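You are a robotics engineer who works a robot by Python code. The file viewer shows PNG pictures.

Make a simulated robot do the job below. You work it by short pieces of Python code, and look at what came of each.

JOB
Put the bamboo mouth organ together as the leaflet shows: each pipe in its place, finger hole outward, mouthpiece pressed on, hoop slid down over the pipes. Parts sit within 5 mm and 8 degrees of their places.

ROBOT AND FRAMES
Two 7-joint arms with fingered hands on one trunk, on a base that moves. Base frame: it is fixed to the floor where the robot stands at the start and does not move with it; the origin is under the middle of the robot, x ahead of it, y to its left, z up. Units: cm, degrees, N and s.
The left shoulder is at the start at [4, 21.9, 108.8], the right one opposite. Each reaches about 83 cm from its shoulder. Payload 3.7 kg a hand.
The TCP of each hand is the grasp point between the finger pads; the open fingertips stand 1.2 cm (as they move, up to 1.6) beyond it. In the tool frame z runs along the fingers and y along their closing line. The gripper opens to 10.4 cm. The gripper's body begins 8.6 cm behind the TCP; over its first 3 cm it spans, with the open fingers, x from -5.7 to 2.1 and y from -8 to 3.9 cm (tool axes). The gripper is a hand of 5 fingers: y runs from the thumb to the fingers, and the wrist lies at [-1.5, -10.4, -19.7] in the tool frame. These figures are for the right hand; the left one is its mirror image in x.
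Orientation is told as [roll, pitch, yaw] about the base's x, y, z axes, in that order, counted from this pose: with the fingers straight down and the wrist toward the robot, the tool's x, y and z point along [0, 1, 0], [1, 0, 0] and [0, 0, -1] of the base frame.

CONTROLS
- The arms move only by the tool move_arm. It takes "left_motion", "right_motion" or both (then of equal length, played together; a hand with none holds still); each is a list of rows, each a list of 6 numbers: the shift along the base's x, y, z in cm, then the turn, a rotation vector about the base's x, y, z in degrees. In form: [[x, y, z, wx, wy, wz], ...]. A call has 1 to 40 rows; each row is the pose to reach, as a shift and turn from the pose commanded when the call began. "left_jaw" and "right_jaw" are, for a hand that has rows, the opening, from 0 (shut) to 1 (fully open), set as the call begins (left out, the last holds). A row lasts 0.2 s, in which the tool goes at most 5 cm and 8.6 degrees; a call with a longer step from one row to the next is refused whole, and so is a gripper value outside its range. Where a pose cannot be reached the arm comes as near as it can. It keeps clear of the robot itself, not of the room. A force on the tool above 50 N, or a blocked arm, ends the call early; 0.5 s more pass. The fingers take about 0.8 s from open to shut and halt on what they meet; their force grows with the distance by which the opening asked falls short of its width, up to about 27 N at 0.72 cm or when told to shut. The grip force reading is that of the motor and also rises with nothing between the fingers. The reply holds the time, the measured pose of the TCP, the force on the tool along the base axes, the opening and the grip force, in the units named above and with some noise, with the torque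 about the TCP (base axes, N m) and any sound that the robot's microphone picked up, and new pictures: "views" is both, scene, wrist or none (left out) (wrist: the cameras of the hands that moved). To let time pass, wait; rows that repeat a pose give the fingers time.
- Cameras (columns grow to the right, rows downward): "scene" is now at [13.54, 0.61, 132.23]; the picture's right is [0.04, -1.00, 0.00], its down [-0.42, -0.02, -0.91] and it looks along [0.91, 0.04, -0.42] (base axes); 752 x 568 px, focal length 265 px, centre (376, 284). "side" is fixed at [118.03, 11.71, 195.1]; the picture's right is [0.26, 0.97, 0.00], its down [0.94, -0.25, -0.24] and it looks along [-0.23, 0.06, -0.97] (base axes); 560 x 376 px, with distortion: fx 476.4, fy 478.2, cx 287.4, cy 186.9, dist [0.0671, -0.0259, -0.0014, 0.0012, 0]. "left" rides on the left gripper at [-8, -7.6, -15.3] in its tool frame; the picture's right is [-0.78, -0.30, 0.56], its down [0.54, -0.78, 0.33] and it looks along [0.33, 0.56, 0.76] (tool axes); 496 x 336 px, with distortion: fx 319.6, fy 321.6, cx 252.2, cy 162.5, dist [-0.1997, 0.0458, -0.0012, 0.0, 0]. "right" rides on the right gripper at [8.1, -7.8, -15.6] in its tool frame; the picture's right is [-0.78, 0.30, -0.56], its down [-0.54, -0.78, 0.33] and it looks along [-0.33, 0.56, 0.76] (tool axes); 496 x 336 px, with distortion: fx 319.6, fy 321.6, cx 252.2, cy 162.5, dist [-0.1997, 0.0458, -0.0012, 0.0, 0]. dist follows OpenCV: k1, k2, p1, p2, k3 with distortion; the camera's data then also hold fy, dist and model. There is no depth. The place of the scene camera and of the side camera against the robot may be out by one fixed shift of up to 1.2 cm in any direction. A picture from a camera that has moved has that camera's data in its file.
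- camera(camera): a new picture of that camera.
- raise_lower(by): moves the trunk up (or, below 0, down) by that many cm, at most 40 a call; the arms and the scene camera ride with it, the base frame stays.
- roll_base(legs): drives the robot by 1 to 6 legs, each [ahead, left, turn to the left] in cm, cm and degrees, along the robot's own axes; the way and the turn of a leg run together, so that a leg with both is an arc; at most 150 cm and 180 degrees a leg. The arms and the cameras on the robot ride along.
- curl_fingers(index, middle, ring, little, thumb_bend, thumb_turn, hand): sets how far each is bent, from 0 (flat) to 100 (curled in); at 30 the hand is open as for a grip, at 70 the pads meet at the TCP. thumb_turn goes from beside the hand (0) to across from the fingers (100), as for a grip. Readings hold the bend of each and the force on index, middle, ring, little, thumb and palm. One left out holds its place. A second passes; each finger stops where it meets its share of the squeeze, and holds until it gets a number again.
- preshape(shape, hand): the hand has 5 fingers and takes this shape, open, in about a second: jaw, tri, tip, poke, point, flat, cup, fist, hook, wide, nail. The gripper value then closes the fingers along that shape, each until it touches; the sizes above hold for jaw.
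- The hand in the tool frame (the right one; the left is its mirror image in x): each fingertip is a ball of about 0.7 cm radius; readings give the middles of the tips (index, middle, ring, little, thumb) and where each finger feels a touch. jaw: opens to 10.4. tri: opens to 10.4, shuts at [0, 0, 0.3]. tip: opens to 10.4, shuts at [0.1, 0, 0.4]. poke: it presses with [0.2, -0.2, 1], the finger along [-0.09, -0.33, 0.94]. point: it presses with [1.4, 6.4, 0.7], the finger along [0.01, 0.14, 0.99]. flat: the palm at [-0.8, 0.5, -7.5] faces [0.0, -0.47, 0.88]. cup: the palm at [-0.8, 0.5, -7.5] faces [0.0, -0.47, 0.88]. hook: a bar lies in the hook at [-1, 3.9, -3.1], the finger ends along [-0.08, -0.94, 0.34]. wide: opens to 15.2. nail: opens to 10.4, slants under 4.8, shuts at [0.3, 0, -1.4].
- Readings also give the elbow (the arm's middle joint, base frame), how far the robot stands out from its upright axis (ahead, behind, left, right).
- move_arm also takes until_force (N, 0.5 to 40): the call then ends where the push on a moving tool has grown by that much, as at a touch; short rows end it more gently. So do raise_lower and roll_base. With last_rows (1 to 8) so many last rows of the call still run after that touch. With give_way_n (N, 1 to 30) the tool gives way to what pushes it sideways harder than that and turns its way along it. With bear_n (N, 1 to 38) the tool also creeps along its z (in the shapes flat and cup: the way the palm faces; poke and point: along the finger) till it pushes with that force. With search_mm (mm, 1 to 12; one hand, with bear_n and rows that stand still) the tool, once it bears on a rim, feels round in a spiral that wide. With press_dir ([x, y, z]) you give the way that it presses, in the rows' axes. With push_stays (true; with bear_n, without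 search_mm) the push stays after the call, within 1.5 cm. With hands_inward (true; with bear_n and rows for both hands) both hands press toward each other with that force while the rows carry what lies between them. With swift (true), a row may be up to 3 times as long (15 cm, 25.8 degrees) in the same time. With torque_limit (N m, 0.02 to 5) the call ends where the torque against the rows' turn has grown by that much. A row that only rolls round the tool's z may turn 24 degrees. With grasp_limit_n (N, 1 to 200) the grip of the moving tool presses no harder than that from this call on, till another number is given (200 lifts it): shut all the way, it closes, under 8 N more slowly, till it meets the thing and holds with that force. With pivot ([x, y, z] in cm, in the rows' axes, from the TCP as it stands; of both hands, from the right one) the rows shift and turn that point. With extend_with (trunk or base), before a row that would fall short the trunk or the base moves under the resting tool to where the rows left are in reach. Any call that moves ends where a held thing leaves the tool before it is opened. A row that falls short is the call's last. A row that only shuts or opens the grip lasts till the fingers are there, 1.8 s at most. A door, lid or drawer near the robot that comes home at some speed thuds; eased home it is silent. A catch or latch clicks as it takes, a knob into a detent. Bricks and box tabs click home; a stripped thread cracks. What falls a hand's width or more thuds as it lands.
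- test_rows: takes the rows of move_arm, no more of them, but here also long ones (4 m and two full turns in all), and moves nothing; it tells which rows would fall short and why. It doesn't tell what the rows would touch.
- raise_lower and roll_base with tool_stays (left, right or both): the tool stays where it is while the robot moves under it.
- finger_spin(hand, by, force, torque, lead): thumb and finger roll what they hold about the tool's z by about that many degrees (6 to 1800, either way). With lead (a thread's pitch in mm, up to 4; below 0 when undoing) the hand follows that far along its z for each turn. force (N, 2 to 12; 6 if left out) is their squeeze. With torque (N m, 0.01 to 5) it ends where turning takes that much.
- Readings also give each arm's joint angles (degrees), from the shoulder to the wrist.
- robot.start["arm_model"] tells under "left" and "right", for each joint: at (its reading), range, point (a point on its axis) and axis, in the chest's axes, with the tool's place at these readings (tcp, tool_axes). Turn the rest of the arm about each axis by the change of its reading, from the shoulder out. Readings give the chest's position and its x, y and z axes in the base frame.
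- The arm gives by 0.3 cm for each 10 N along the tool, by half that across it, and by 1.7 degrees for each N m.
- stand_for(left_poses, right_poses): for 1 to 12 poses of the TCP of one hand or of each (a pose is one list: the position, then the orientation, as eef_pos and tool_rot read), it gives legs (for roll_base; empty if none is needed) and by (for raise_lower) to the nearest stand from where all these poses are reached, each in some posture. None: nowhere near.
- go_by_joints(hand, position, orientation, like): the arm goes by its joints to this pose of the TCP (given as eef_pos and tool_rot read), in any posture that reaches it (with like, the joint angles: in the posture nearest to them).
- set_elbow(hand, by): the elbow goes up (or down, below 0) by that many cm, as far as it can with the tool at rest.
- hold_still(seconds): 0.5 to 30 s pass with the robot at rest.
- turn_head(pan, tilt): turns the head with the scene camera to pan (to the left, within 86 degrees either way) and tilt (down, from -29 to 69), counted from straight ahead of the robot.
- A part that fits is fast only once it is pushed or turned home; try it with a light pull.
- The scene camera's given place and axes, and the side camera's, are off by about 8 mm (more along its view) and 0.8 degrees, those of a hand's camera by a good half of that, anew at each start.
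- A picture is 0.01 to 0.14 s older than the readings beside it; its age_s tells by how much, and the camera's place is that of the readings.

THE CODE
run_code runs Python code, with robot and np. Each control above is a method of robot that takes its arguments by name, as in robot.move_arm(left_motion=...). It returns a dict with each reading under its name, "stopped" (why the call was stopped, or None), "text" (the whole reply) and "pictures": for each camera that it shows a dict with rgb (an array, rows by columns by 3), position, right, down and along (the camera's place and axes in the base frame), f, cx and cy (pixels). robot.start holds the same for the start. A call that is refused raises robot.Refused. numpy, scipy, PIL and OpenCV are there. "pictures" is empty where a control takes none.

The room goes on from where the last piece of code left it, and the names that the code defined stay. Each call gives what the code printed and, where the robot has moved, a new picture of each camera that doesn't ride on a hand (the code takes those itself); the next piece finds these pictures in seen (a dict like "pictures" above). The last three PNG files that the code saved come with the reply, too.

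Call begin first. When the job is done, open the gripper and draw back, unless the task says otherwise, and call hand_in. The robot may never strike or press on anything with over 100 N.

Request:
begin()

```text
The code runs in /workdir/runs/start0.
t: 0.0
left_eef_pos: [52.68, 27.02, 117.22]
left_tool_rot: [-0.1, 0.1, 0.0]
left_contact_force: [-0.1, -0.7, 0.4]
left_torque: [0.0, -0.02, 0.01]
left_opening: 10.36
left_grasp_force: 0.1
left_shape: jaw
left_bend: [30.0, 30.0, 30.0, 30.0, 30.0, 97.0]
left_finger forces: [0.0, 0.0, 0.0, 0.1, 0.0, 0.1]
left_fingertips: [[-0.65, 5.78, 0.23], [1.04, 5.93, 0.37], [2.82, 6.01, 0.02], [4.33, 5.69, -1.9], [0.04, -5.85, 0.22]]
left_joint angles: [98.9, 39.5, -44.2, 84.5, 64.1, -112.7, 31.0]
left_elbow: [28.89, 41.11, 114.05]
right_eef_pos: [45.99, -7.01, 110.52]
right_tool_rot: [0.0, 0.1, 0.0]
right_contact_force: [-0.2, -0.2, 0.1]
right_torque: [0.01, 0.01, -0.01]
right_opening: 10.34
right_grasp_force: 0.2
right_shape: jaw
right_bend: [30.0, 30.0, 30.0, 30.0, 30.0, 97.0]
right_finger forces: [0.1, 0.1, 0.1, 0.1, 0.1, 0.0]
right_fingertips: [[0.58, 5.86, 0.29], [-1.07, 5.92, 0.42], [-2.82, 5.92, -0.02], [-4.3, 5.75, -1.93], [0.0, -5.93, 0.17]]
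right_joint angles: [102.9, 25.8, -62.7, 105.0, -107.9, 110.2, -109.2]
right_elbow: [32.31, -34.21, 116.18]
trunk travel left (down, up): [-32.5, 14.6]
robot x, y, heading: [-0.13, 0.17, -0.1]
stands out: [60.3, 38.6, 49.0, 41.1]
chest position: [0.26, 0.0, 108.76]
chest axes: [[1.0, 0.0, -0.0022], [0.0, 1.0, -0.0008], [0.0022, 0.0008, 1.0]]
head pan, tilt: [2.6, 24.9]
at 0 s; pictures: scene, side
```

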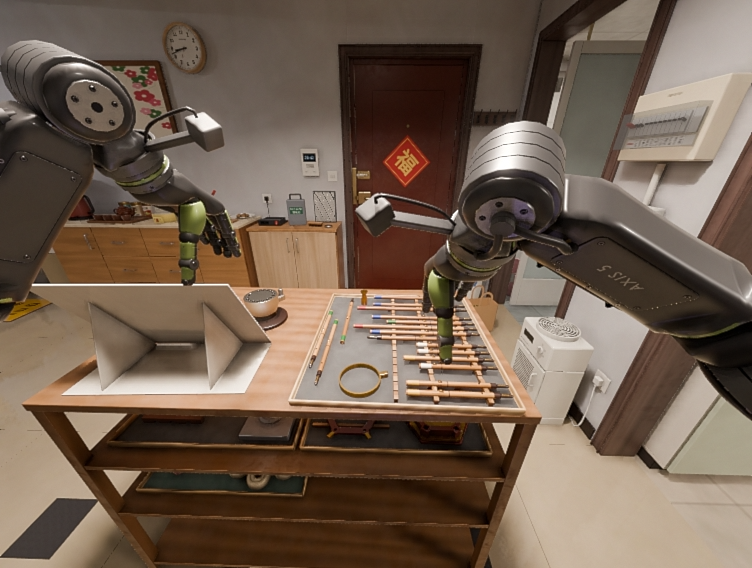

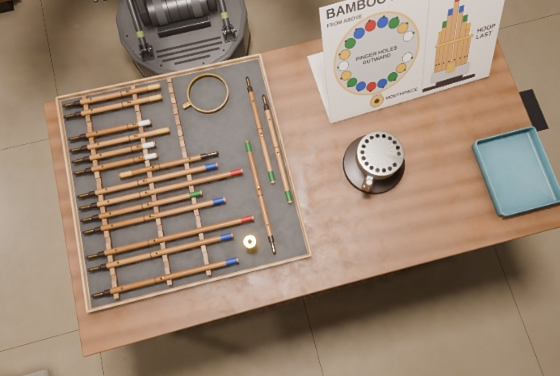

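```python
import cv2, json
from PIL import Image
print(robot.start.keys())
def save(rgb,name,s=1,crop=None):
    im=Image.fromarray(np.asarray(rgb).astype(np.uint8))
    if crop: im=im.crop(crop)
    if s!=1: im=im.resize((int(im.width*s),int(im.height*s)),Image.LANCZOS)
    im.save(name)
p=robot.start['pictures']
for k in p: print(k,{a:b for a,b in p[k].items() if a!='rgb'})
save(p['side']['rgb'],'a.png',4,(300,0,560,220))
save(p['side']['rgb'],'b.png',4,(40,40,320,320))
print(robot.start['arm_model'])
```

```text
dict_keys(['stopped', 'text', 't', 'left_eef_pos', 'left_tool_rot', 'left_contact_force', 'left_torque', 'left_opening', 'left_grasp_force', 'left_shape', 'left_bend', 'left_finger forces', 'left_fingertips', 'left_joint angles', 'left_elbow', 'right_eef_pos', 'right_tool_rot', 'right_contact_force', 'right_torque', 'right_opening', 'right_grasp_force', 'right_shape', 'right_bend', 'right_finger forces', 'right_fingertips', 'right_joint angles', 'right_elbow', 'trunk travel left (down, up)', 'robot x, y, heading', 'stands out', 'chest position', 'chest axes', 'head pan, tilt', 'pictures', 'arm_model'])
scene {'position': array([ 13.54,   0.61, 132.23]), 'right': array([ 4.48e-02, -9.99e-01,  7.00e-04]), 'down': array([-0.4225, -0.0195, -0.9062]), 'along': array([ 0.9053,  0.0403, -0.4229]), 'f': 265.4, 'cx': 376.0, 'cy': 284.0, 'age_s': 0.051}
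right {'position': array([ 38.15,   1.05, 126.09]), 'right': array([ 0.2963, -0.7752,  0.5579]), 'down': array([-0.7767, -0.5356, -0.3316]), 'along': array([ 0.5558, -0.335 , -0.7608]), 'f': 319.6, 'cx': 252.2, 'cy': 162.5, 'fy': 321.6, 'dist': array([-0.1997,  0.0458, -0.0012,  0.    ,  0.    ]), 'model': 'radial', 'age_s': 0.027}
left {'position': array([ 45.1 ,  19.02, 132.5 ]), 'right': array([-0.2985, -0.7755, -0.5563]), 'down': array([-0.7758,  0.5366, -0.3317]), 'along': array([ 0.5558,  0.3326, -0.7618]), 'f': 319.6, 'cx': 252.2, 'cy': 162.5, 'fy': 321.6, 'dist': array([-0.1997,  0.0458, -0.0012,  0.    ,  0.    ]), 'model': 'radial', 'age_s': 0.039}
side {'position': array([118.03,  11.71, 195.1 ]), 'right': array([0.2603, 0.9655, 0.    ]), 'down': array([ 0.9369, -0.2526, -0.2417]), 'along': array([-0.2333,  0.0629, -0.9704]), 'f': 476.4, 'cx': 287.4, 'cy': 186.9, 'fy': 478.2, 'dist': array([ 0.0671, -0.0259, -0.0014,  0.0012,  0.    ]), 'model': 'radial', 'age_s': 0.116}
{'left': {'at': [98.89, 39.51, -44.21, 84.52, 64.12, -112.68, 30.98], 'range': [[-66.0, 170.0], [-23.0, 147.0], [-147.0, 147.0], [2.0, 144.0], [-164.0, 164.0], [-115.0, 115.0], [-172.0, 172.0]], 'point': [[3.76, 14.98, 0.08], [3.76, 21.83, 0.08], [11.01, 27.88, 1.24], [28.58, 40.93, 5.49], [33.76, 37.85, 12.94], [41.67, 28.38, 28.57], [44.99, 28.38, 24.19]], 'axis': [[0.0, -1.0, -0.0008], [-0.1567, -0.0007, 0.9876], [-0.762, -0.6361, -0.1214], [0.5596, -0.5526, -0.6177], [-0.3971, 0.4753, -0.7851], [-0.4102, -0.8572, -0.3115], [-0.6044, -0.0003, 0.7967]], 'slides': [False, False, False, False, False, False, False], 'tcp': [52.17, 26.89, 8.88], 'tool_axes': [[0.0002, 1.0, 0.0005], [1.0, -0.0002, 0.0032], [0.0032, 0.0005, -1.0]]}, 'right': {'at': [102.89, 25.78, -62.74, 105.01, -107.91, 110.23,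 -109.25], 'range': [[-66.0, 170.0], [-23.0, 147.0], [-147.0, 147.0], [2.0, 144.0], [-164.0, 164.0], [-115.0, 115.0], [-172.0, 172.0]], 'point': [[3.76, -15.14, 0.06], [3.76, -22.0, 0.05], [12.11, -26.14, 1.98], [32.14, -34.2, 7.54], [34.32, -26.33, 12.55], [35.06, -8.7, 21.77], [38.38, -8.69, 17.39]], 'axis': [[0.0, -1.0, -0.0008], [0.2252, 0.0007, -0.9743], [0.8773, -0.4351, 0.2024], [-0.3942, -0.413, 0.821], [0.037, 0.8855, 0.4632], [-0.7525, 0.3297, -0.5701], [0.6042, 0.0011, -0.7968]], 'slides': [False, False, False, False, False, False, False], 'tcp': [45.56, -7.17, 2.08], 'tool_axes': [[-0.0006, 1.0, 0.001], [1.0, 0.0006, 0.003], [0.003, 0.001, -1.0]]}}
at 0 s; pictures: a.png, b.png
```

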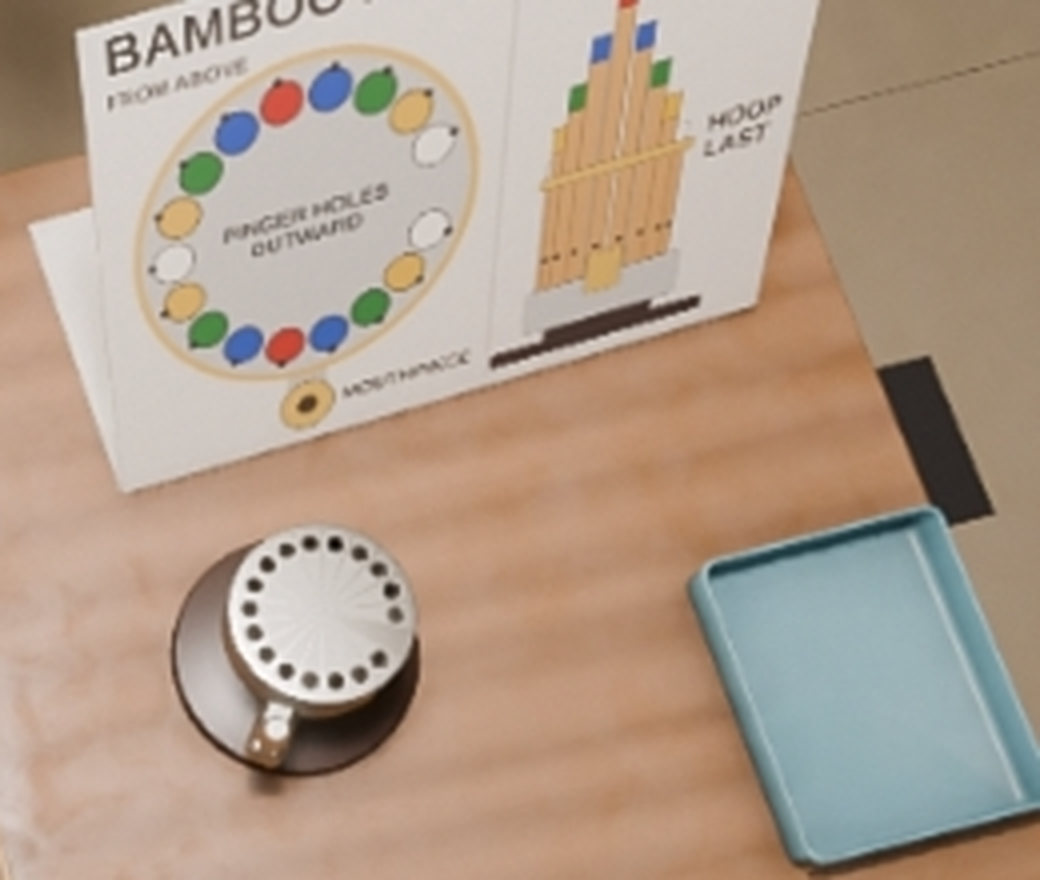

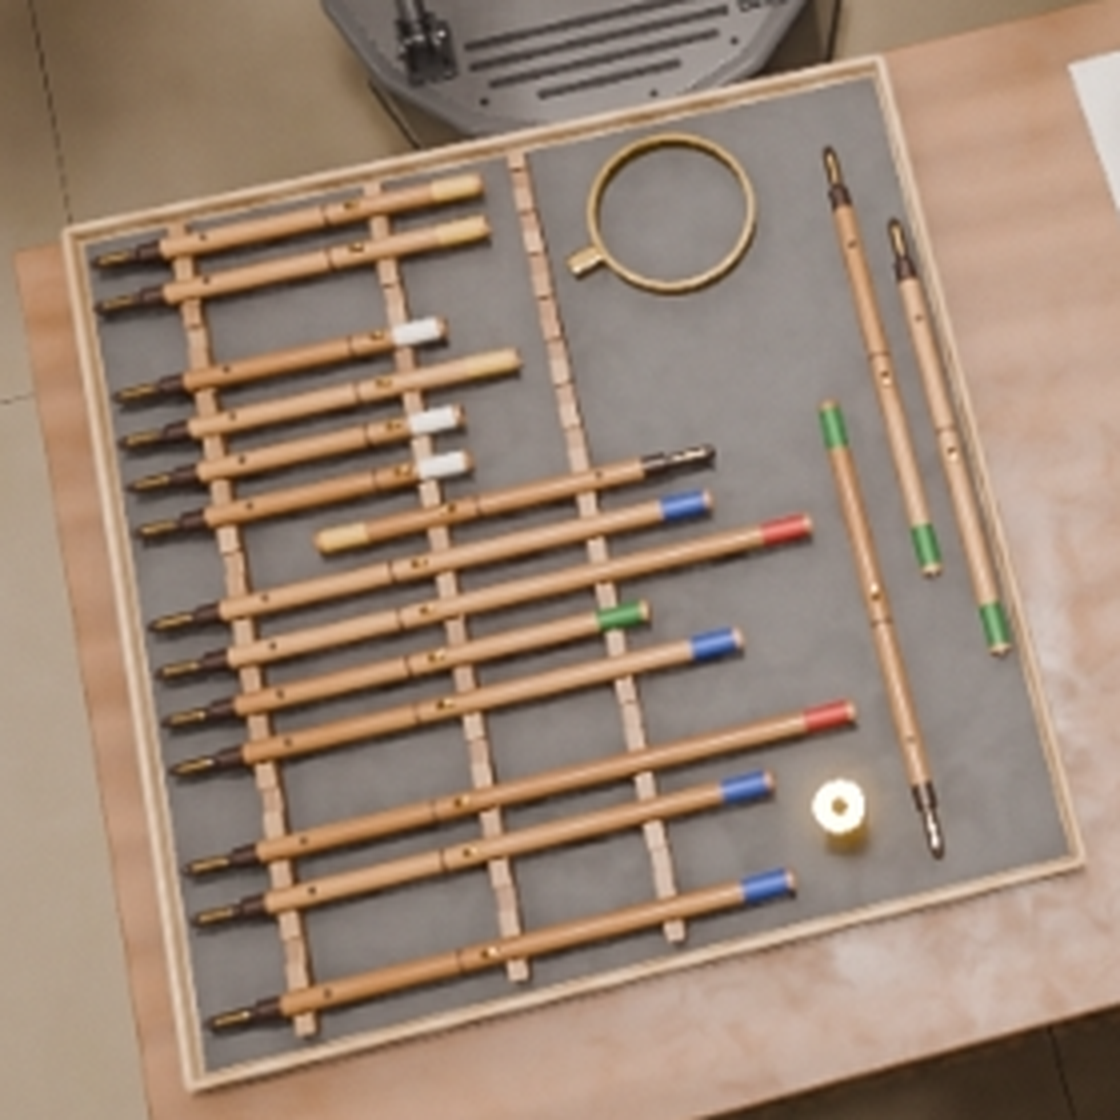

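```python
import time
from scipy.spatial.transform import Rotation as Rot
np.set_printoptions(precision=2,suppress=True,linewidth=150)
def ray(c,u,v):
    fx=c['f']; fy=c.get('fy',fx)
    if 'dist' in c and c['dist'] is not None:
        K=np.array([[fx,0,c['cx']],[0,fy,c['cy']],[0,0,1.]])
        xy=cv2.undistortPointsIter(np.array([[[u,v]]],float),K,np.array(c['dist'],float),None,None,(3,50,1e-9))[0,0]
    else: xy=np.array([(u-c['cx'])/fx,(v-c['cy'])/fy])
    d=xy[0]*np.array(c['right'])+xy[1]*np.array(c['down'])+np.array(c['along'])
    return np.array(c['position'],float),d/np.linalg.norm(d)
def onz(c,u,v,z):
    o,d=ray(c,u,v); return o+d*(z-o[2])/d[2]
def proj(c,P):
    P=np.atleast_2d(np.array(P,float))-np.array(c['position'])
    X=np.stack([P@np.array(c['right']),P@np.array(c['down']),P@np.array(c['along'])],1)
    x=X[:,0]/X[:,2]; y=X[:,1]/X[:,2]
    if 'dist' in c and c['dist'] is not None:
        k1,k2,p1,p2,k3=c['dist']; r2=x*x+y*y; f=1+k1*r2+k2*r2**2+k3*r2**3
        x,y=x*f+2*p1*x*y+p2*(r2+2*x*x), y*f+p1*(r2+2*y*y)+2*p2*x*y
    return np.stack([x*c['f']+c['cx'],y*c.get('fy',c['f'])+c['cy']],1)
def tri(obs):
    A=np.zeros((3,3));b=np.zeros(3)
    for c,u,v in obs:
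        o,d=ray(c,u,v);M=np.eye(3)-np.outer(d,d);A+=M;b+=M@o
    P=np.linalg.solve(A,b)
    return P,[np.linalg.norm(np.cross(P-ray(c,u,v)[0],ray(c,u,v)[1])) for c,u,v in obs]
p0=robot.start['pictures']
print(tri([(p0['scene'],290,402),(p0['side'],260,55)]))
print(tri([(p0['scene'],524,410),(p0['side'],56,97)]))
print(tri([(p0['scene'],333,294),(p0['side'],310,256)]))
print(tri([(p0['scene'],260,296),(p0['side'],380.5,153)]))
save(p0['left']['rgb'],'a.png',2)
save(p0['right']['rgb'],'b.png',2)
r=robot.turn_head(pan=0,tilt=50)
print(r['text'])
```

```text
(array([55.37, 21.48, 83.09]), [np.float64(0.2585663863667188), np.float64(0.2585663863667151)])
(array([ 54.72, -29.77,  84.28]), [np.float64(0.6941364006236972), np.float64(0.6941364006236745)])
(array([108.25,  20.97,  83.15]), [np.float64(1.24125905952065), np.float64(1.2412590595206532)])
(array([90.49, 41.95, 90.87]), [np.float64(0.8755947971177628), np.float64(0.8755947971177516)])
t: 1.3
left_eef_pos: [52.71, 27.0, 117.19]
left_tool_rot: [-0.1, 0.1, 0.0]
left_contact_force: [0.6, -0.4, -0.9]
left_torque: [-0.01, 0.02, 0.05]
left_opening: 10.36
left_grasp_force: 0.1
left_shape: jaw
left_bend: [30.0, 30.0, 30.0, 30.0, 30.0, 97.0]
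left_finger forces: [0.0, 0.1, 0.1, 0.0, 0.0, 0.1]
left_fingertips: [[-0.65, 5.78, 0.23], [1.04, 5.93, 0.37], [2.82, 6.01, 0.02], [4.33, 5.69, -1.9], [0.04, -5.85, 0.22]]
left_joint angles: [98.9, 39.5, -44.2, 84.4, 64.1, -112.7, 31.0]
left_elbow: [28.83, 41.12, 114.22]
right_eef_pos: [46.01, -7.03, 110.52]
right_tool_rot: [-0.1, 0.1, 0.0]
right_contact_force: [0.5, -0.2, 0.9]
right_torque: [0.01, 0.0, 0.0]
right_opening: 10.34
right_grasp_force: 0.0
right_shape: jaw
right_bend: [30.0, 30.0, 30.0, 30.0, 30.0, 97.0]
right_finger forces: [0.0, 0.1, 0.0, 0.0, 0.0, 0.0]
right_fingertips: [[0.58, 5.86, 0.29], [-1.07, 5.92, 0.42], [-2.82, 5.92, -0.02], [-4.3, 5.75, -1.93], [0.0, -5.93, 0.17]]
right_joint angles: [102.9, 25.8, -62.8, 104.9, -107.9, 110.2, -109.3]
right_elbow: [32.31, -34.21, 116.18]
trunk travel left (down, up): [-32.5, 14.6]
robot x, y, heading: [-0.13, 0.17, -0.1]
stands out: [60.3, 38.6, 49.0, 41.1]
chest position: [0.26, 0.0, 108.76]
chest axes: [[1.0, 0.0, -0.0022], [0.0, 1.0, -0.0007], [0.0022, 0.0007, 1.0]]
head pan, tilt: [0.0, 49.9]
at 1 s; pictures: scene, side, a.png, b.png
```

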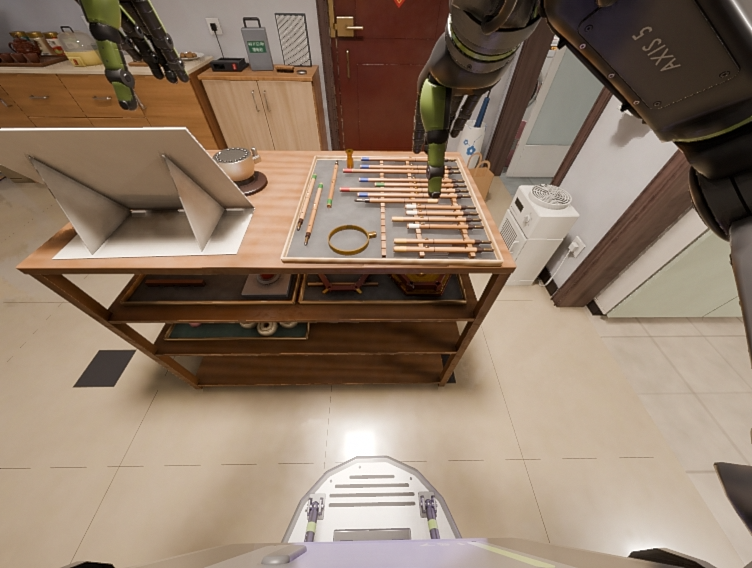

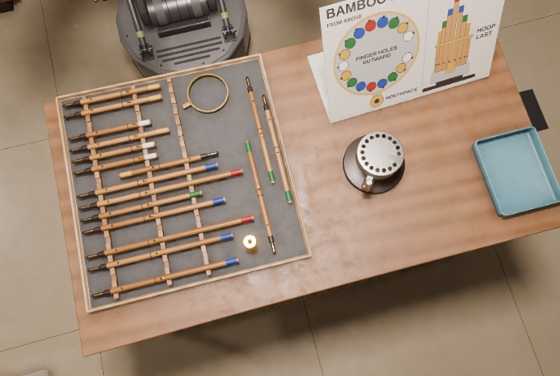

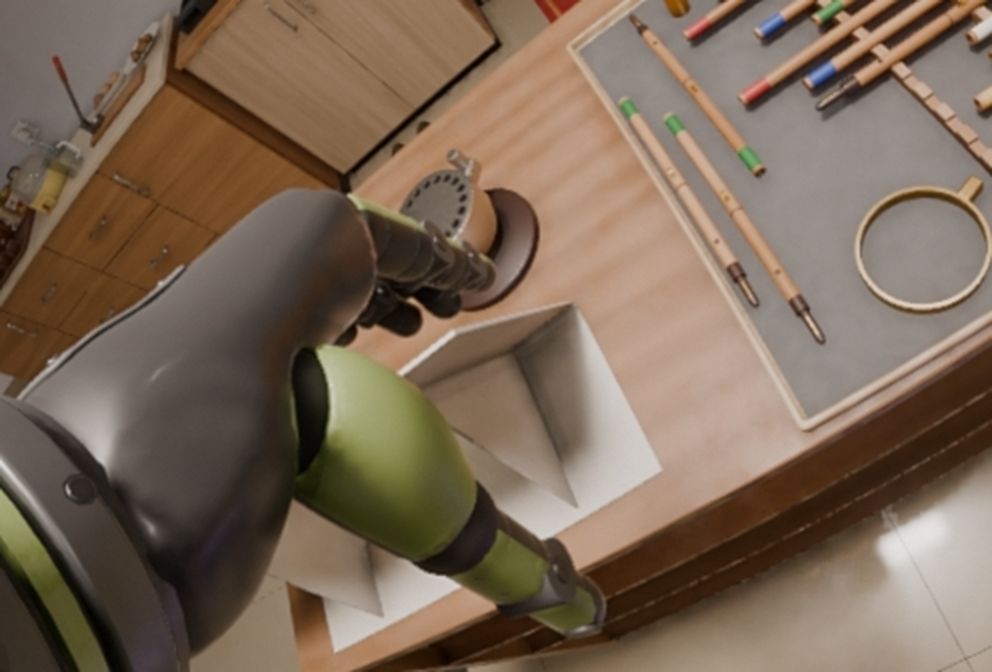

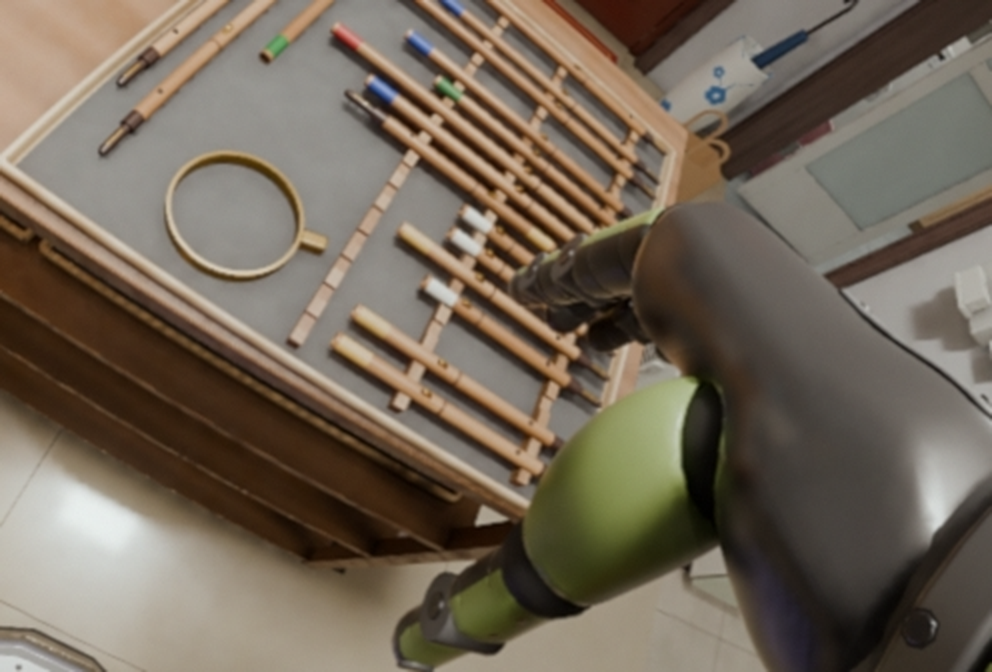

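```python
t0=time.time()
r1=robot.turn_head(pan=60,tilt=40); c1=r1['pictures']['scene']; save(c1['rgb'],'a.png',1.5)
r2=robot.turn_head(pan=-60,tilt=45); c2=r2['pictures']['scene']; save(c2['rgb'],'b.png',1.5)
r3=robot.turn_head(pan=15,tilt=30); c3=r3['pictures']['scene']; save(c3['rgb'],'c.png',1.5)
print(time.time()-t0, r3['t'])
s=p0['side']
for uv in [(44,104),(84,356),(560,229),(497,32)]: print(onz(s,*uv,82))
```

```text
15.779570579528809 7.3
[ 54.29 -34.53  82.  ]
[116.29 -34.54  82.  ]
[117.33  78.14  82.  ]
[65.07 82.53 82.  ]
at 7 s; pictures: scene, side, a.png, b.png, c.png
```

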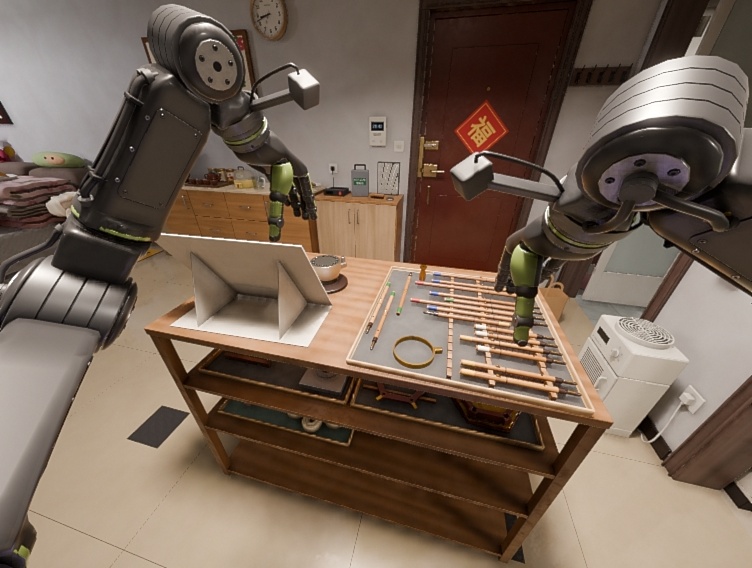

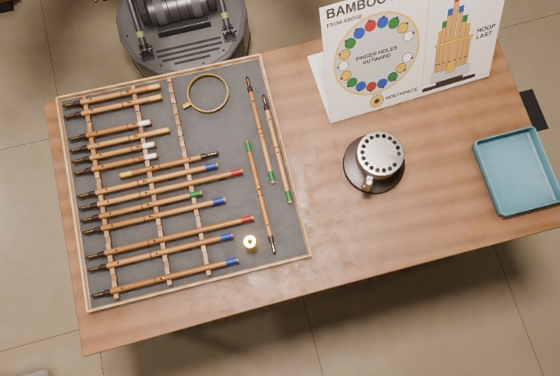

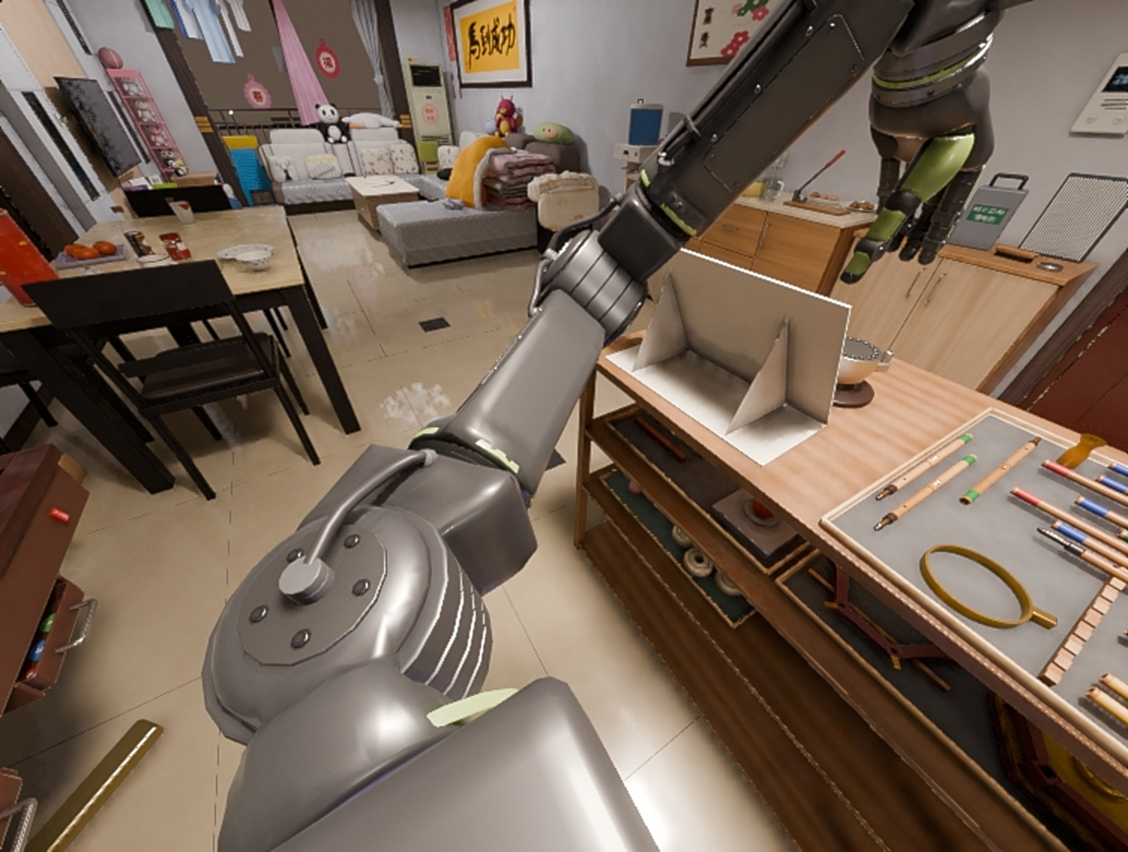

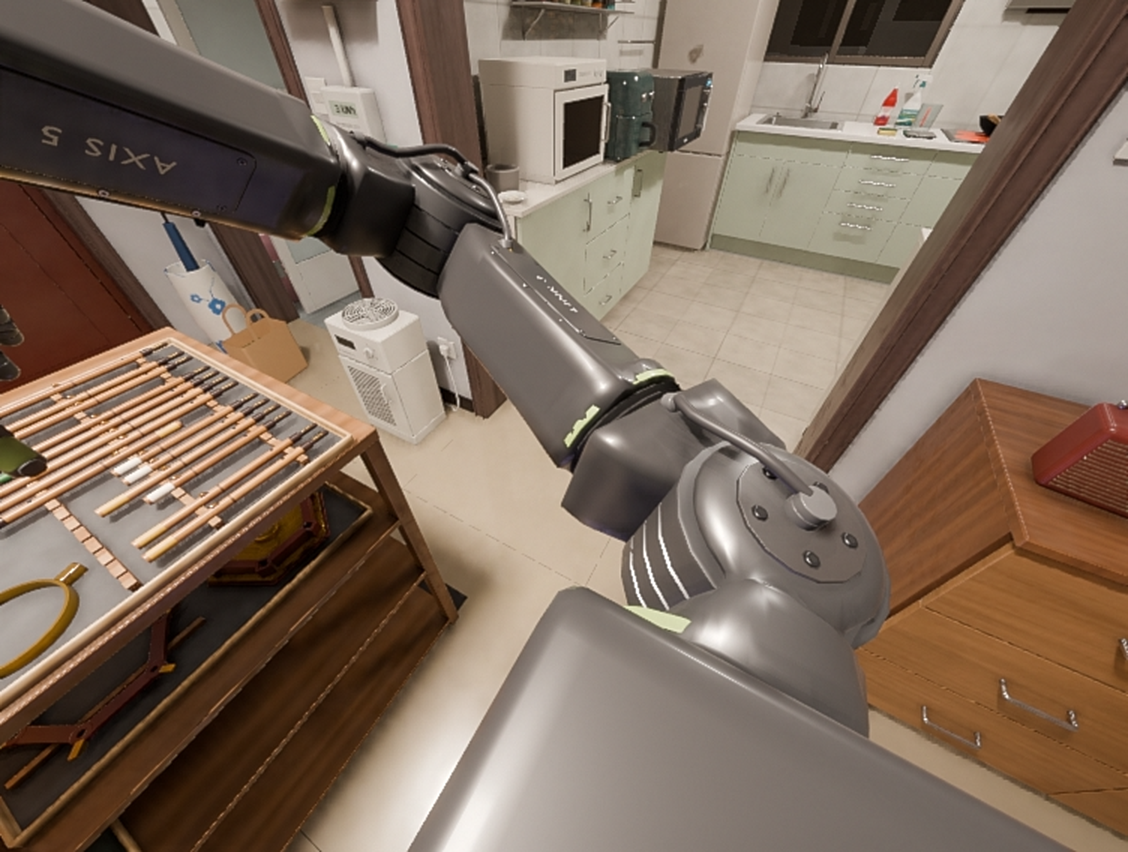

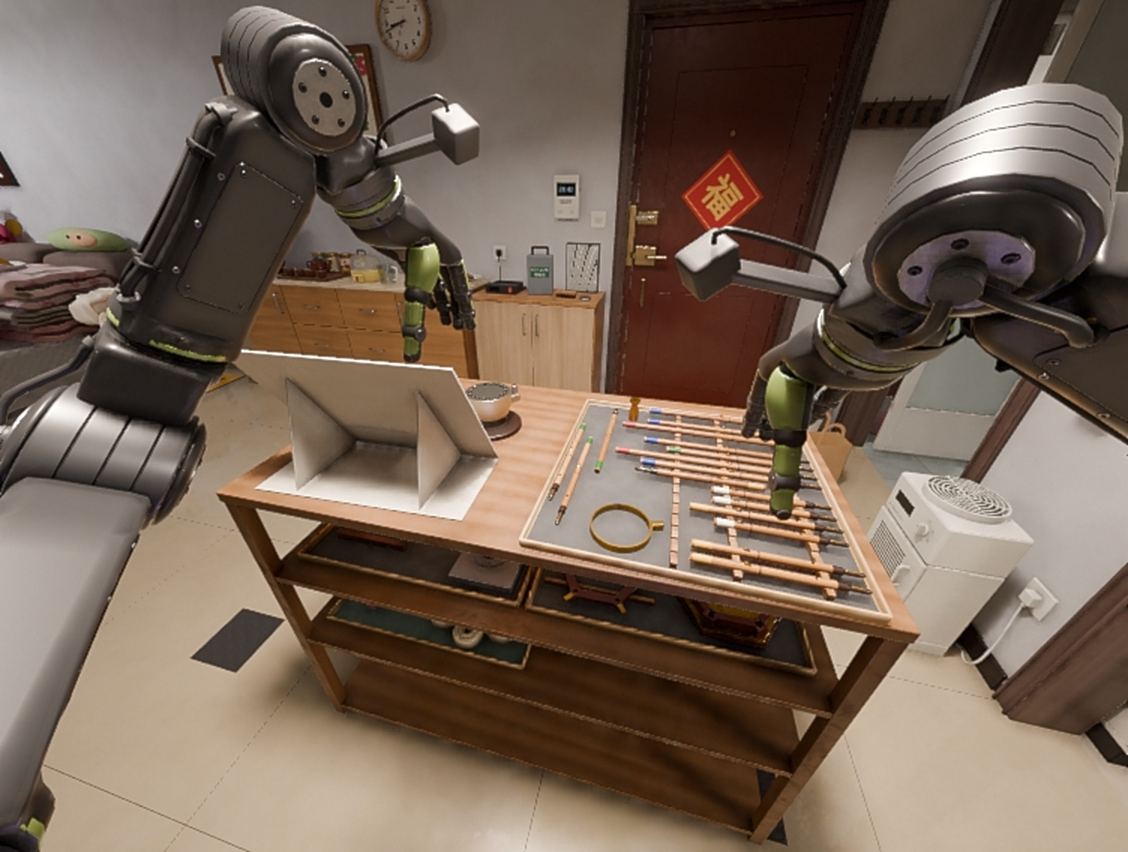

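```python
for n,uv in [('dining leg',(352,432)),('chair leg',(318,462)),('chair leg2',(212,497)),('dining leg2',(160,490)),('table leg',(582,547)),('sofa',(410,267)),('sofa2',(535,250)),('strip',(152,725)),('drawer',(95,625)),('stain',(415,400))]:
    print(n,onz(c1,uv[0]/1.5,uv[1]/1.5,0))
for n,uv in [('purifier',(412,443)),('purifier2',(445,420)),('jamb',(487,418)),('bag',(285,382)),('table leg',(452,622))]:
    print(n,onz(c2,uv[0]/1.5,uv[1]/1.5,0))
print('cab',onz(p0['left'],345/2,175/2,0),onz(p0['left'],497/2,45/2,0))
print('yellow',onz(c3,235/1.5,378/1.5,0), onz(p0['scene'],25,312,0))
c=r['pictures']['scene']
print('base front',[onz(c,360,457,z) for z in (10,20,30)], [onz(c,283,540,z) for z in (10,20,30)])
print(tri([(c,360,457),(p0['side'],196,82)]))
print('leaflet top right',tri([(c,186,128),(p0['side'],319.5,8)]), tri([(c,186,128),(c1,850/1.5,305/1.5),(p0['side'],319.5,8)]))
print('leaflet bottom',tri([(c,253,208),(p0['side'],331,122)]))
```

```text
dining leg [ -9.55 191.23   0.  ]
chair leg [-26.05 176.6    0.  ]
chair leg2 [-66.24 176.12   0.  ]
dining leg2 [-85.75 191.78   0.  ]
table leg [54.98 78.72  0.  ]
sofa [ 74.25 423.54   0.  ]
sofa2 [202.73 411.     0.  ]
strip [-73.22  89.97   0.  ]
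drawer [-93.83 131.9    0.  ]
stain [ 24.3  202.63   0.  ]
purifier [123.43 -77.61   0.  ]
purifier2 [120.8  -95.85   0.  ]
jamb [ 104.79 -106.66    0.  ]
bag [210.8  -76.11   0.  ]
table leg [ 58.42 -29.36   0.  ]
cab [245.35 117.67   0.  ] [244.41  40.76   0.  ]
yellow [236.88 344.81   0.  ] [217.57 346.68   0.  ]
base front [array([25.63,  6.01, 10.  ]), array([24.42,  5.5 , 20.  ]), array([23.22,  5.  , 30.  ])] [array([ 3.21, 29.76, 10.  ]), array([ 3.91, 27.24, 20.  ]), array([ 4.61, 24.72, 30.  ])]
(array([24.9 ,  2.28, 20.91]), [np.float64(3.2271647284443747), np.float64(3.2271647284443725)])
leaflet top right (array([ 62.97,  33.52, 109.25]), [np.float64(0.3332951444366827), np.float64(0.33329514443667374)]) (array([ 62.89,  33.32, 109.  ]), [np.float64(0.6105296841521525), np.float64(0.529819597399893), np.float64(0.116742965549753)])
leaflet bottom (array([77.47, 34.69, 82.98]), [np.float64(0.8611763662794829), np.float64(0.8611763662794703)])
at 7 s; pictures: none, as the robot has not moved
```

```python
R0=np.array([[0,1,0],[1,0,0],[0,0,-1.]]).T
def rpy2R(a): return Rot.from_euler('xyz',a,degrees=True).as_matrix()@R0
def R2rpy(R): return Rot.from_matrix(R@R0.T).as_euler('xyz',degrees=True)
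def rv(v): return Rot.from_rotvec(np.array(v,float),degrees=True).as_matrix()
def Rz(a): return rv([0,0,a])
def unit(v): v=np.array(v,float); return v/np.linalg.norm(v)
S={'r':r3}
def upd(r):
    if 'left_eef_pos' in r: S['r']=r
    return r
def pose(h,r=None):
    r=r or S['r']; return np.array(r[h+'_eef_pos'],float), rpy2R(r[h+'_tool_rot'])
def brief(h=None,r=None):
    r=r or S['r']
    for k in ([h] if h else ['left','right']):
        print(k,'p',r[k+'_eef_pos'],'rot',r[k+'_tool_rot'],'F',r[k+'_contact_force'],'T',r[k+'_torque'],'open',r[k+'_opening'],'ff',r[k+'_finger forces'],'q',r[k+'_joint angles'],'elb',r[k+'_elbow'])
    print('t',r['t'],'stopped',r['stopped'],'base',r['robot x, y, heading'],'chest',r['chest position'])
def mkrows(p0_,R0_,wps,step=3.0,astep=7.0,ease=True):
    rows=[];pp,RR=p0_,R0_
    for p,R in wps:
        p=np.array(p,float)
        d=p-pp; w=Rot.from_matrix(R@RR.T).as_rotvec(degrees=True)
        n=max(1,int(np.ceil(max(np.linalg.norm(d)/step,np.linalg.norm(w)/astep))))
        for i in range(1,n+1):
            s=i/n; Ri=rv(w*s)@RR
            rows.append(list(pp+d*s-p0_)+list(Rot.from_matrix(Ri@R0_.T).as_rotvec(degrees=True)))
        pp,RR=p,R
    return [[float(x) for x in r_] for r_ in rows]
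def mv(h,p=None,R=None,step=3.0,astep=7.0,jaw=None,hold=0,via=(),**kw):
    pc,Rc=pose(h)
    if p is None:p=pc
    if R is None:R=Rc
    rows=mkrows(pc,Rc,list(via)+[(p,R)],step,astep)
    rows+= [rows[-1]]*hold
    base_p=np.zeros(3);base_R=np.eye(3)
    while rows:
        ch,rows=rows[:40],rows[40:]
        rr=[list(np.array(x[:3])-base_p)+list(Rot.from_matrix(rv(x[3:])@base_R.T).as_rotvec(degrees=True)) for x in ch]
        a={h+'_motion':[[float(v) for v in x] for x in rr]}
        if jaw is not None:a[h+'_jaw']=float(jaw)
        r=upd(robot.move_arm(**a,**kw))
        base_p=np.array(ch[-1][:3]);base_R=rv(ch[-1][3:])
        if r['stopped']: print('STOPPED',r['stopped']);break
    return r
def cam(n):
    r=robot.camera(camera=n); return r['pictures'][n]
AM=robot.start['arm_model']
def fk(h,q,links=False):
    m=AM[h];R=np.eye(3);t=np.zeros(3);pts=[];axs=[]
    for i in range(7):
        a=unit(m['axis'][i]);pt=np.array(m['point'][i])
        pts.append(R@pt+t);axs.append(R@a)
        Ri=rv(a*(q[i]-m['at'][i]))
        t=t+R@(pt-Ri@pt);R=R@Ri
    p=R@np.array(m['tcp'])+t;Rt=R@np.array(m['tool_axes']).T
    return (p,Rt,np.array(pts),np.array(axs)) if links else (p,Rt)
print(fk('right',S['r']['right_joint angles']))
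r=upd(robot.raise_lower(by=10)); print(r['text'])
```

```text
(array([45.61, -7.2 ,  2.07]), array([[ 0.,  1.,  0.],
       [ 1., -0.,  0.],
       [ 0.,  0., -1.]]))
t: 9.1
left_eef_pos: [52.74, 27.13, 127.13]
left_tool_rot: [-0.1, 0.1, 0.0]
left_contact_force: [0.0, -0.3, 0.4]
left_torque: [-0.02, 0.0, -0.02]
left_opening: 10.36
left_grasp_force: 0.1
left_shape: jaw
left_bend: [30.0, 30.0, 30.0, 30.0, 30.0, 97.0]
left_finger forces: [0.0, 0.0, 0.0, 0.0, 0.0, 0.0]
left_fingertips: [[-0.65, 5.78, 0.23], [1.04, 5.93, 0.37], [2.82, 6.01, 0.02], [4.33, 5.69, -1.9], [0.04, -5.85, 0.22]]
left_joint angles: [98.8, 39.6, -44.1, 84.7, 64.2, -112.7, 31.1]
left_elbow: [28.84, 41.15, 124.17]
right_eef_pos: [45.99, -6.96, 120.58]
right_tool_rot: [-0.1, 0.1, 0.0]
right_contact_force: [0.4, -0.3, 0.3]
right_torque: [-0.01, -0.02, 0.03]
right_opening: 10.34
right_grasp_force: 0.0
right_shape: jaw
right_bend: [30.0, 30.0, 30.0, 30.0, 30.0, 97.0]
right_finger forces: [0.0, 0.0, 0.0, 0.0, 0.0, 0.0]
right_fingertips: [[0.58, 5.86, 0.29], [-1.07, 5.92, 0.42], [-2.82, 5.92, -0.02], [-4.3, 5.75, -1.93], [0.0, -5.93, 0.17]]
right_joint angles: [102.9, 25.8, -62.8, 105.2, -107.9, 110.3, -109.1]
right_elbow: [32.27, -34.37, 126.24]
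trunk travel left (down, up): [-42.5, 4.6]
robot x, y, heading: [-0.13, 0.17, -0.1]
stands out: [60.4, 32.5, 49.1, 41.1]
chest position: [0.37, 0.2, 118.72]
chest axes: [[1.0, 0.0, -0.0029], [0.0, 1.0, -0.0009], [0.0029, 0.0009, 1.0]]
head pan, tilt: [15.0, 30.0]
at 9 s; pictures: scene, side
```

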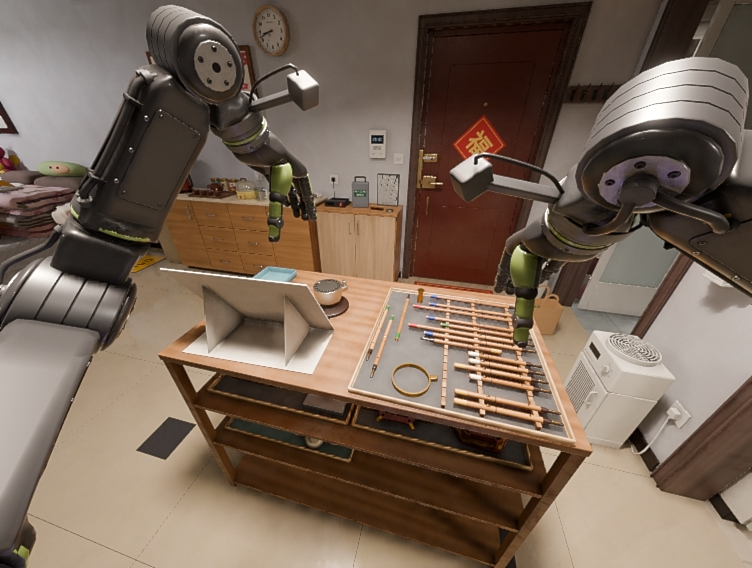

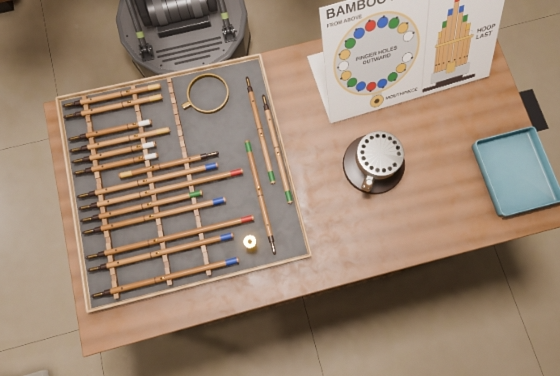

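```python
r=upd(robot.roll_base(legs=[[20,0,0]])); brief()
print(r['text'][-600:])
c=cam('right'); save(c['rgb'],'a.png',2)
print({k:v for k,v in c.items() if k!='rgb'})
p,R=pose('right')
print(R.T@(c['position']-p),R.T@c['right'],R.T@c['down'],R.T@c['along'])
```

```text
left p [73.03, 27.33, 127.28] rot [-0.2, 0.2, 0.3] F [0.1, -0.1, -0.5] T [0.02, -0.02, -0.03] open 10.36 ff [0.0, 0.0, 0.1, 0.1, 0.0, 0.1] q [98.9, 39.6, -44.1, 84.6, 64.2, -112.8, 31.1] elb [49.12, 41.1, 124.39]
right p [66.31, -6.77, 120.5] rot [0.0, 0.2, 0.3] F [0.4, 0.3, 0.4] T [0.01, 0.01, -0.03] open 10.34 ff [0.0, 0.0, 0.0, 0.0, 0.0, 0.0] q [102.9, 25.7, -62.7, 105.1, -107.8, 110.4, -109.1] elb [52.78, -33.74, 126.32]
t 11.5 stopped None base [20.16, 0.17, 0.5] chest [20.74, 0.09, 118.76]
ht_bend: [30.0, 30.0, 30.0, 30.0, 30.0, 97.0]
right_finger forces: [0.0, 0.0, 0.0, 0.0, 0.0, 0.0]
right_fingertips: [[0.58, 5.86, 0.29], [-1.07, 5.92, 0.42], [-2.82, 5.92, -0.02], [-4.3, 5.75, -1.93], [0.0, -5.93, 0.17]]
right_joint angles: [102.9, 25.7, -62.7, 105.1, -107.8, 110.4, -109.1]
right_elbow: [52.78, -33.74, 126.32]
trunk travel left (down, up): [-42.5, 4.6]
robot x, y, heading: [20.16, 0.17, 0.5]
stands out: [60.4, 32.5, 49.0, 41.1]
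chest position: [20.74, 0.09, 118.76]
chest axes: [[1.0, 0.0038, -0.0033], [-0.0038, 1.0, -0.0007], [0.0033, 0.0008, 1.0]]
head pan, tilt: [15.0, 30.0]
{'position': array([ 58.6 ,   1.23, 136.14]), 'right': array([ 0.3 , -0.77,  0.56]), 'down': array([-0.78, -0.54, -0.33]), 'along': array([ 0.55, -0.33, -0.76]), 'f': 319.6, 'cx': 252.2, 'cy': 162.5, 'fy': 321.6, 'dist': array([-0.2 ,  0.05, -0.  ,  0.  ,  0.  ]), 'model': 'radial', 'age_s': 0.023}
[  8.04  -7.72 -15.61] [-0.78  0.29 -0.56] [-0.53 -0.78  0.33] [-0.34  0.56  0.76]
at 12 s; pictures: scene, side, a.png
```

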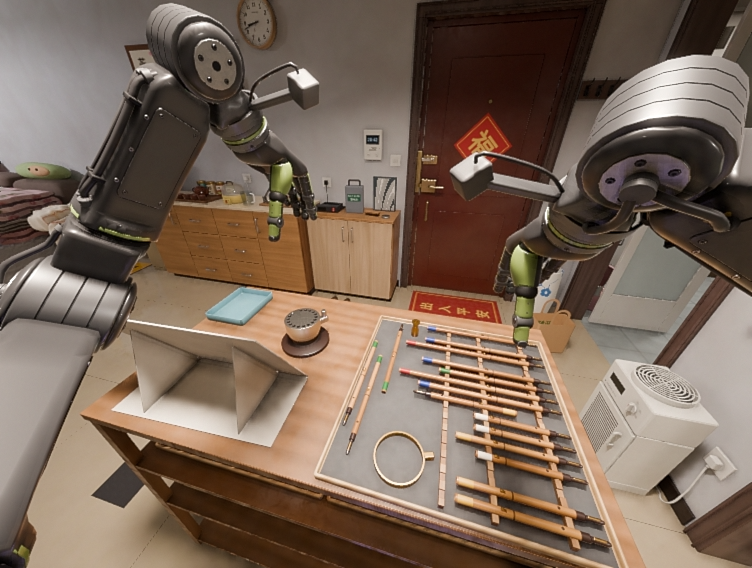

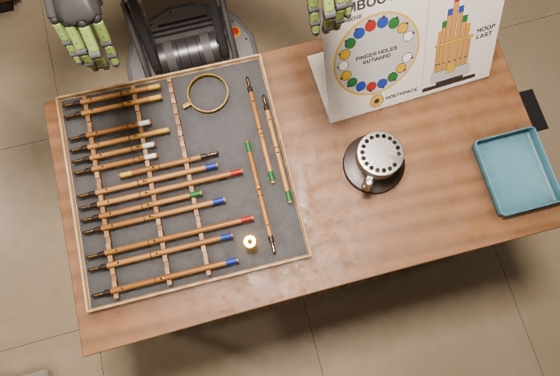

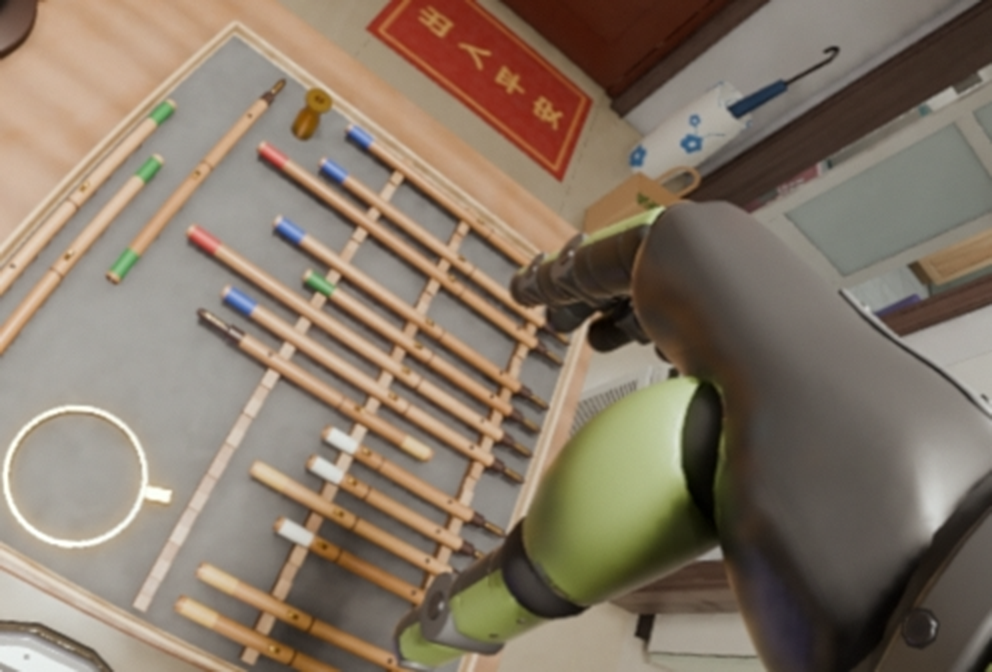

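```python
def test(h,wps):
    pc,Rc=pose(h)
    rows=[[float(v) for v in list(np.array(p)-pc)+list(Rot.from_matrix(R@Rc.T).as_rotvec(degrees=True))] for p,R in wps]
    t=robot.test_rows(**{h+'_motion':rows}); return t
t=test('right',[([70,-22,93],rpy2R([0,0,0]))]); print(t)
r=mv('right',[70,-22,93],rpy2R([0,0,0]),jaw=0.15); brief('right')
c=cam('right'); save(c['rgb'],'a.png',2.5)
V=[('right',pose('right'),c)]
```

```text
{'stopped': None, 'text': 'every row is in reach\nright fingertips at the last pose, as now bent (base frame): [[75.8, -21.5, 92.9], [75.9, -23.2, 92.8], [75.9, -24.9, 93.2], [75.7, -26.4, 95.1], [64.1, -22.1, 93.0]]', 'every row is in reach': '', 'right fingertips at the last pose, as now bent (base frame)': [[75.8, -21.5, 92.9], [75.9, -23.2, 92.8], [75.9, -24.9, 93.2], [75.7, -26.4, 95.1], [64.1, -22.1, 93.0]], 'pictures': {}}
right p [70.03, -22.2, 93.36] rot [0.1, 0.1, 0.3] F [0.4, 0.6, -0.7] T [-0.01, 0.04, -0.01] open 1.8 ff [0.0, 0.1, 0.1, 0.0, 0.0, 0.1] q [74.9, 58.0, -82.8, 116.7, -132.6, 70.3, -115.5] elb [42.51, -47.59, 114.07]
t 14.7 stopped None base [20.15, 0.17, 0.5] chest [20.77, -0.03, 118.82]
at 15 s; pictures: scene, side, a.png
```

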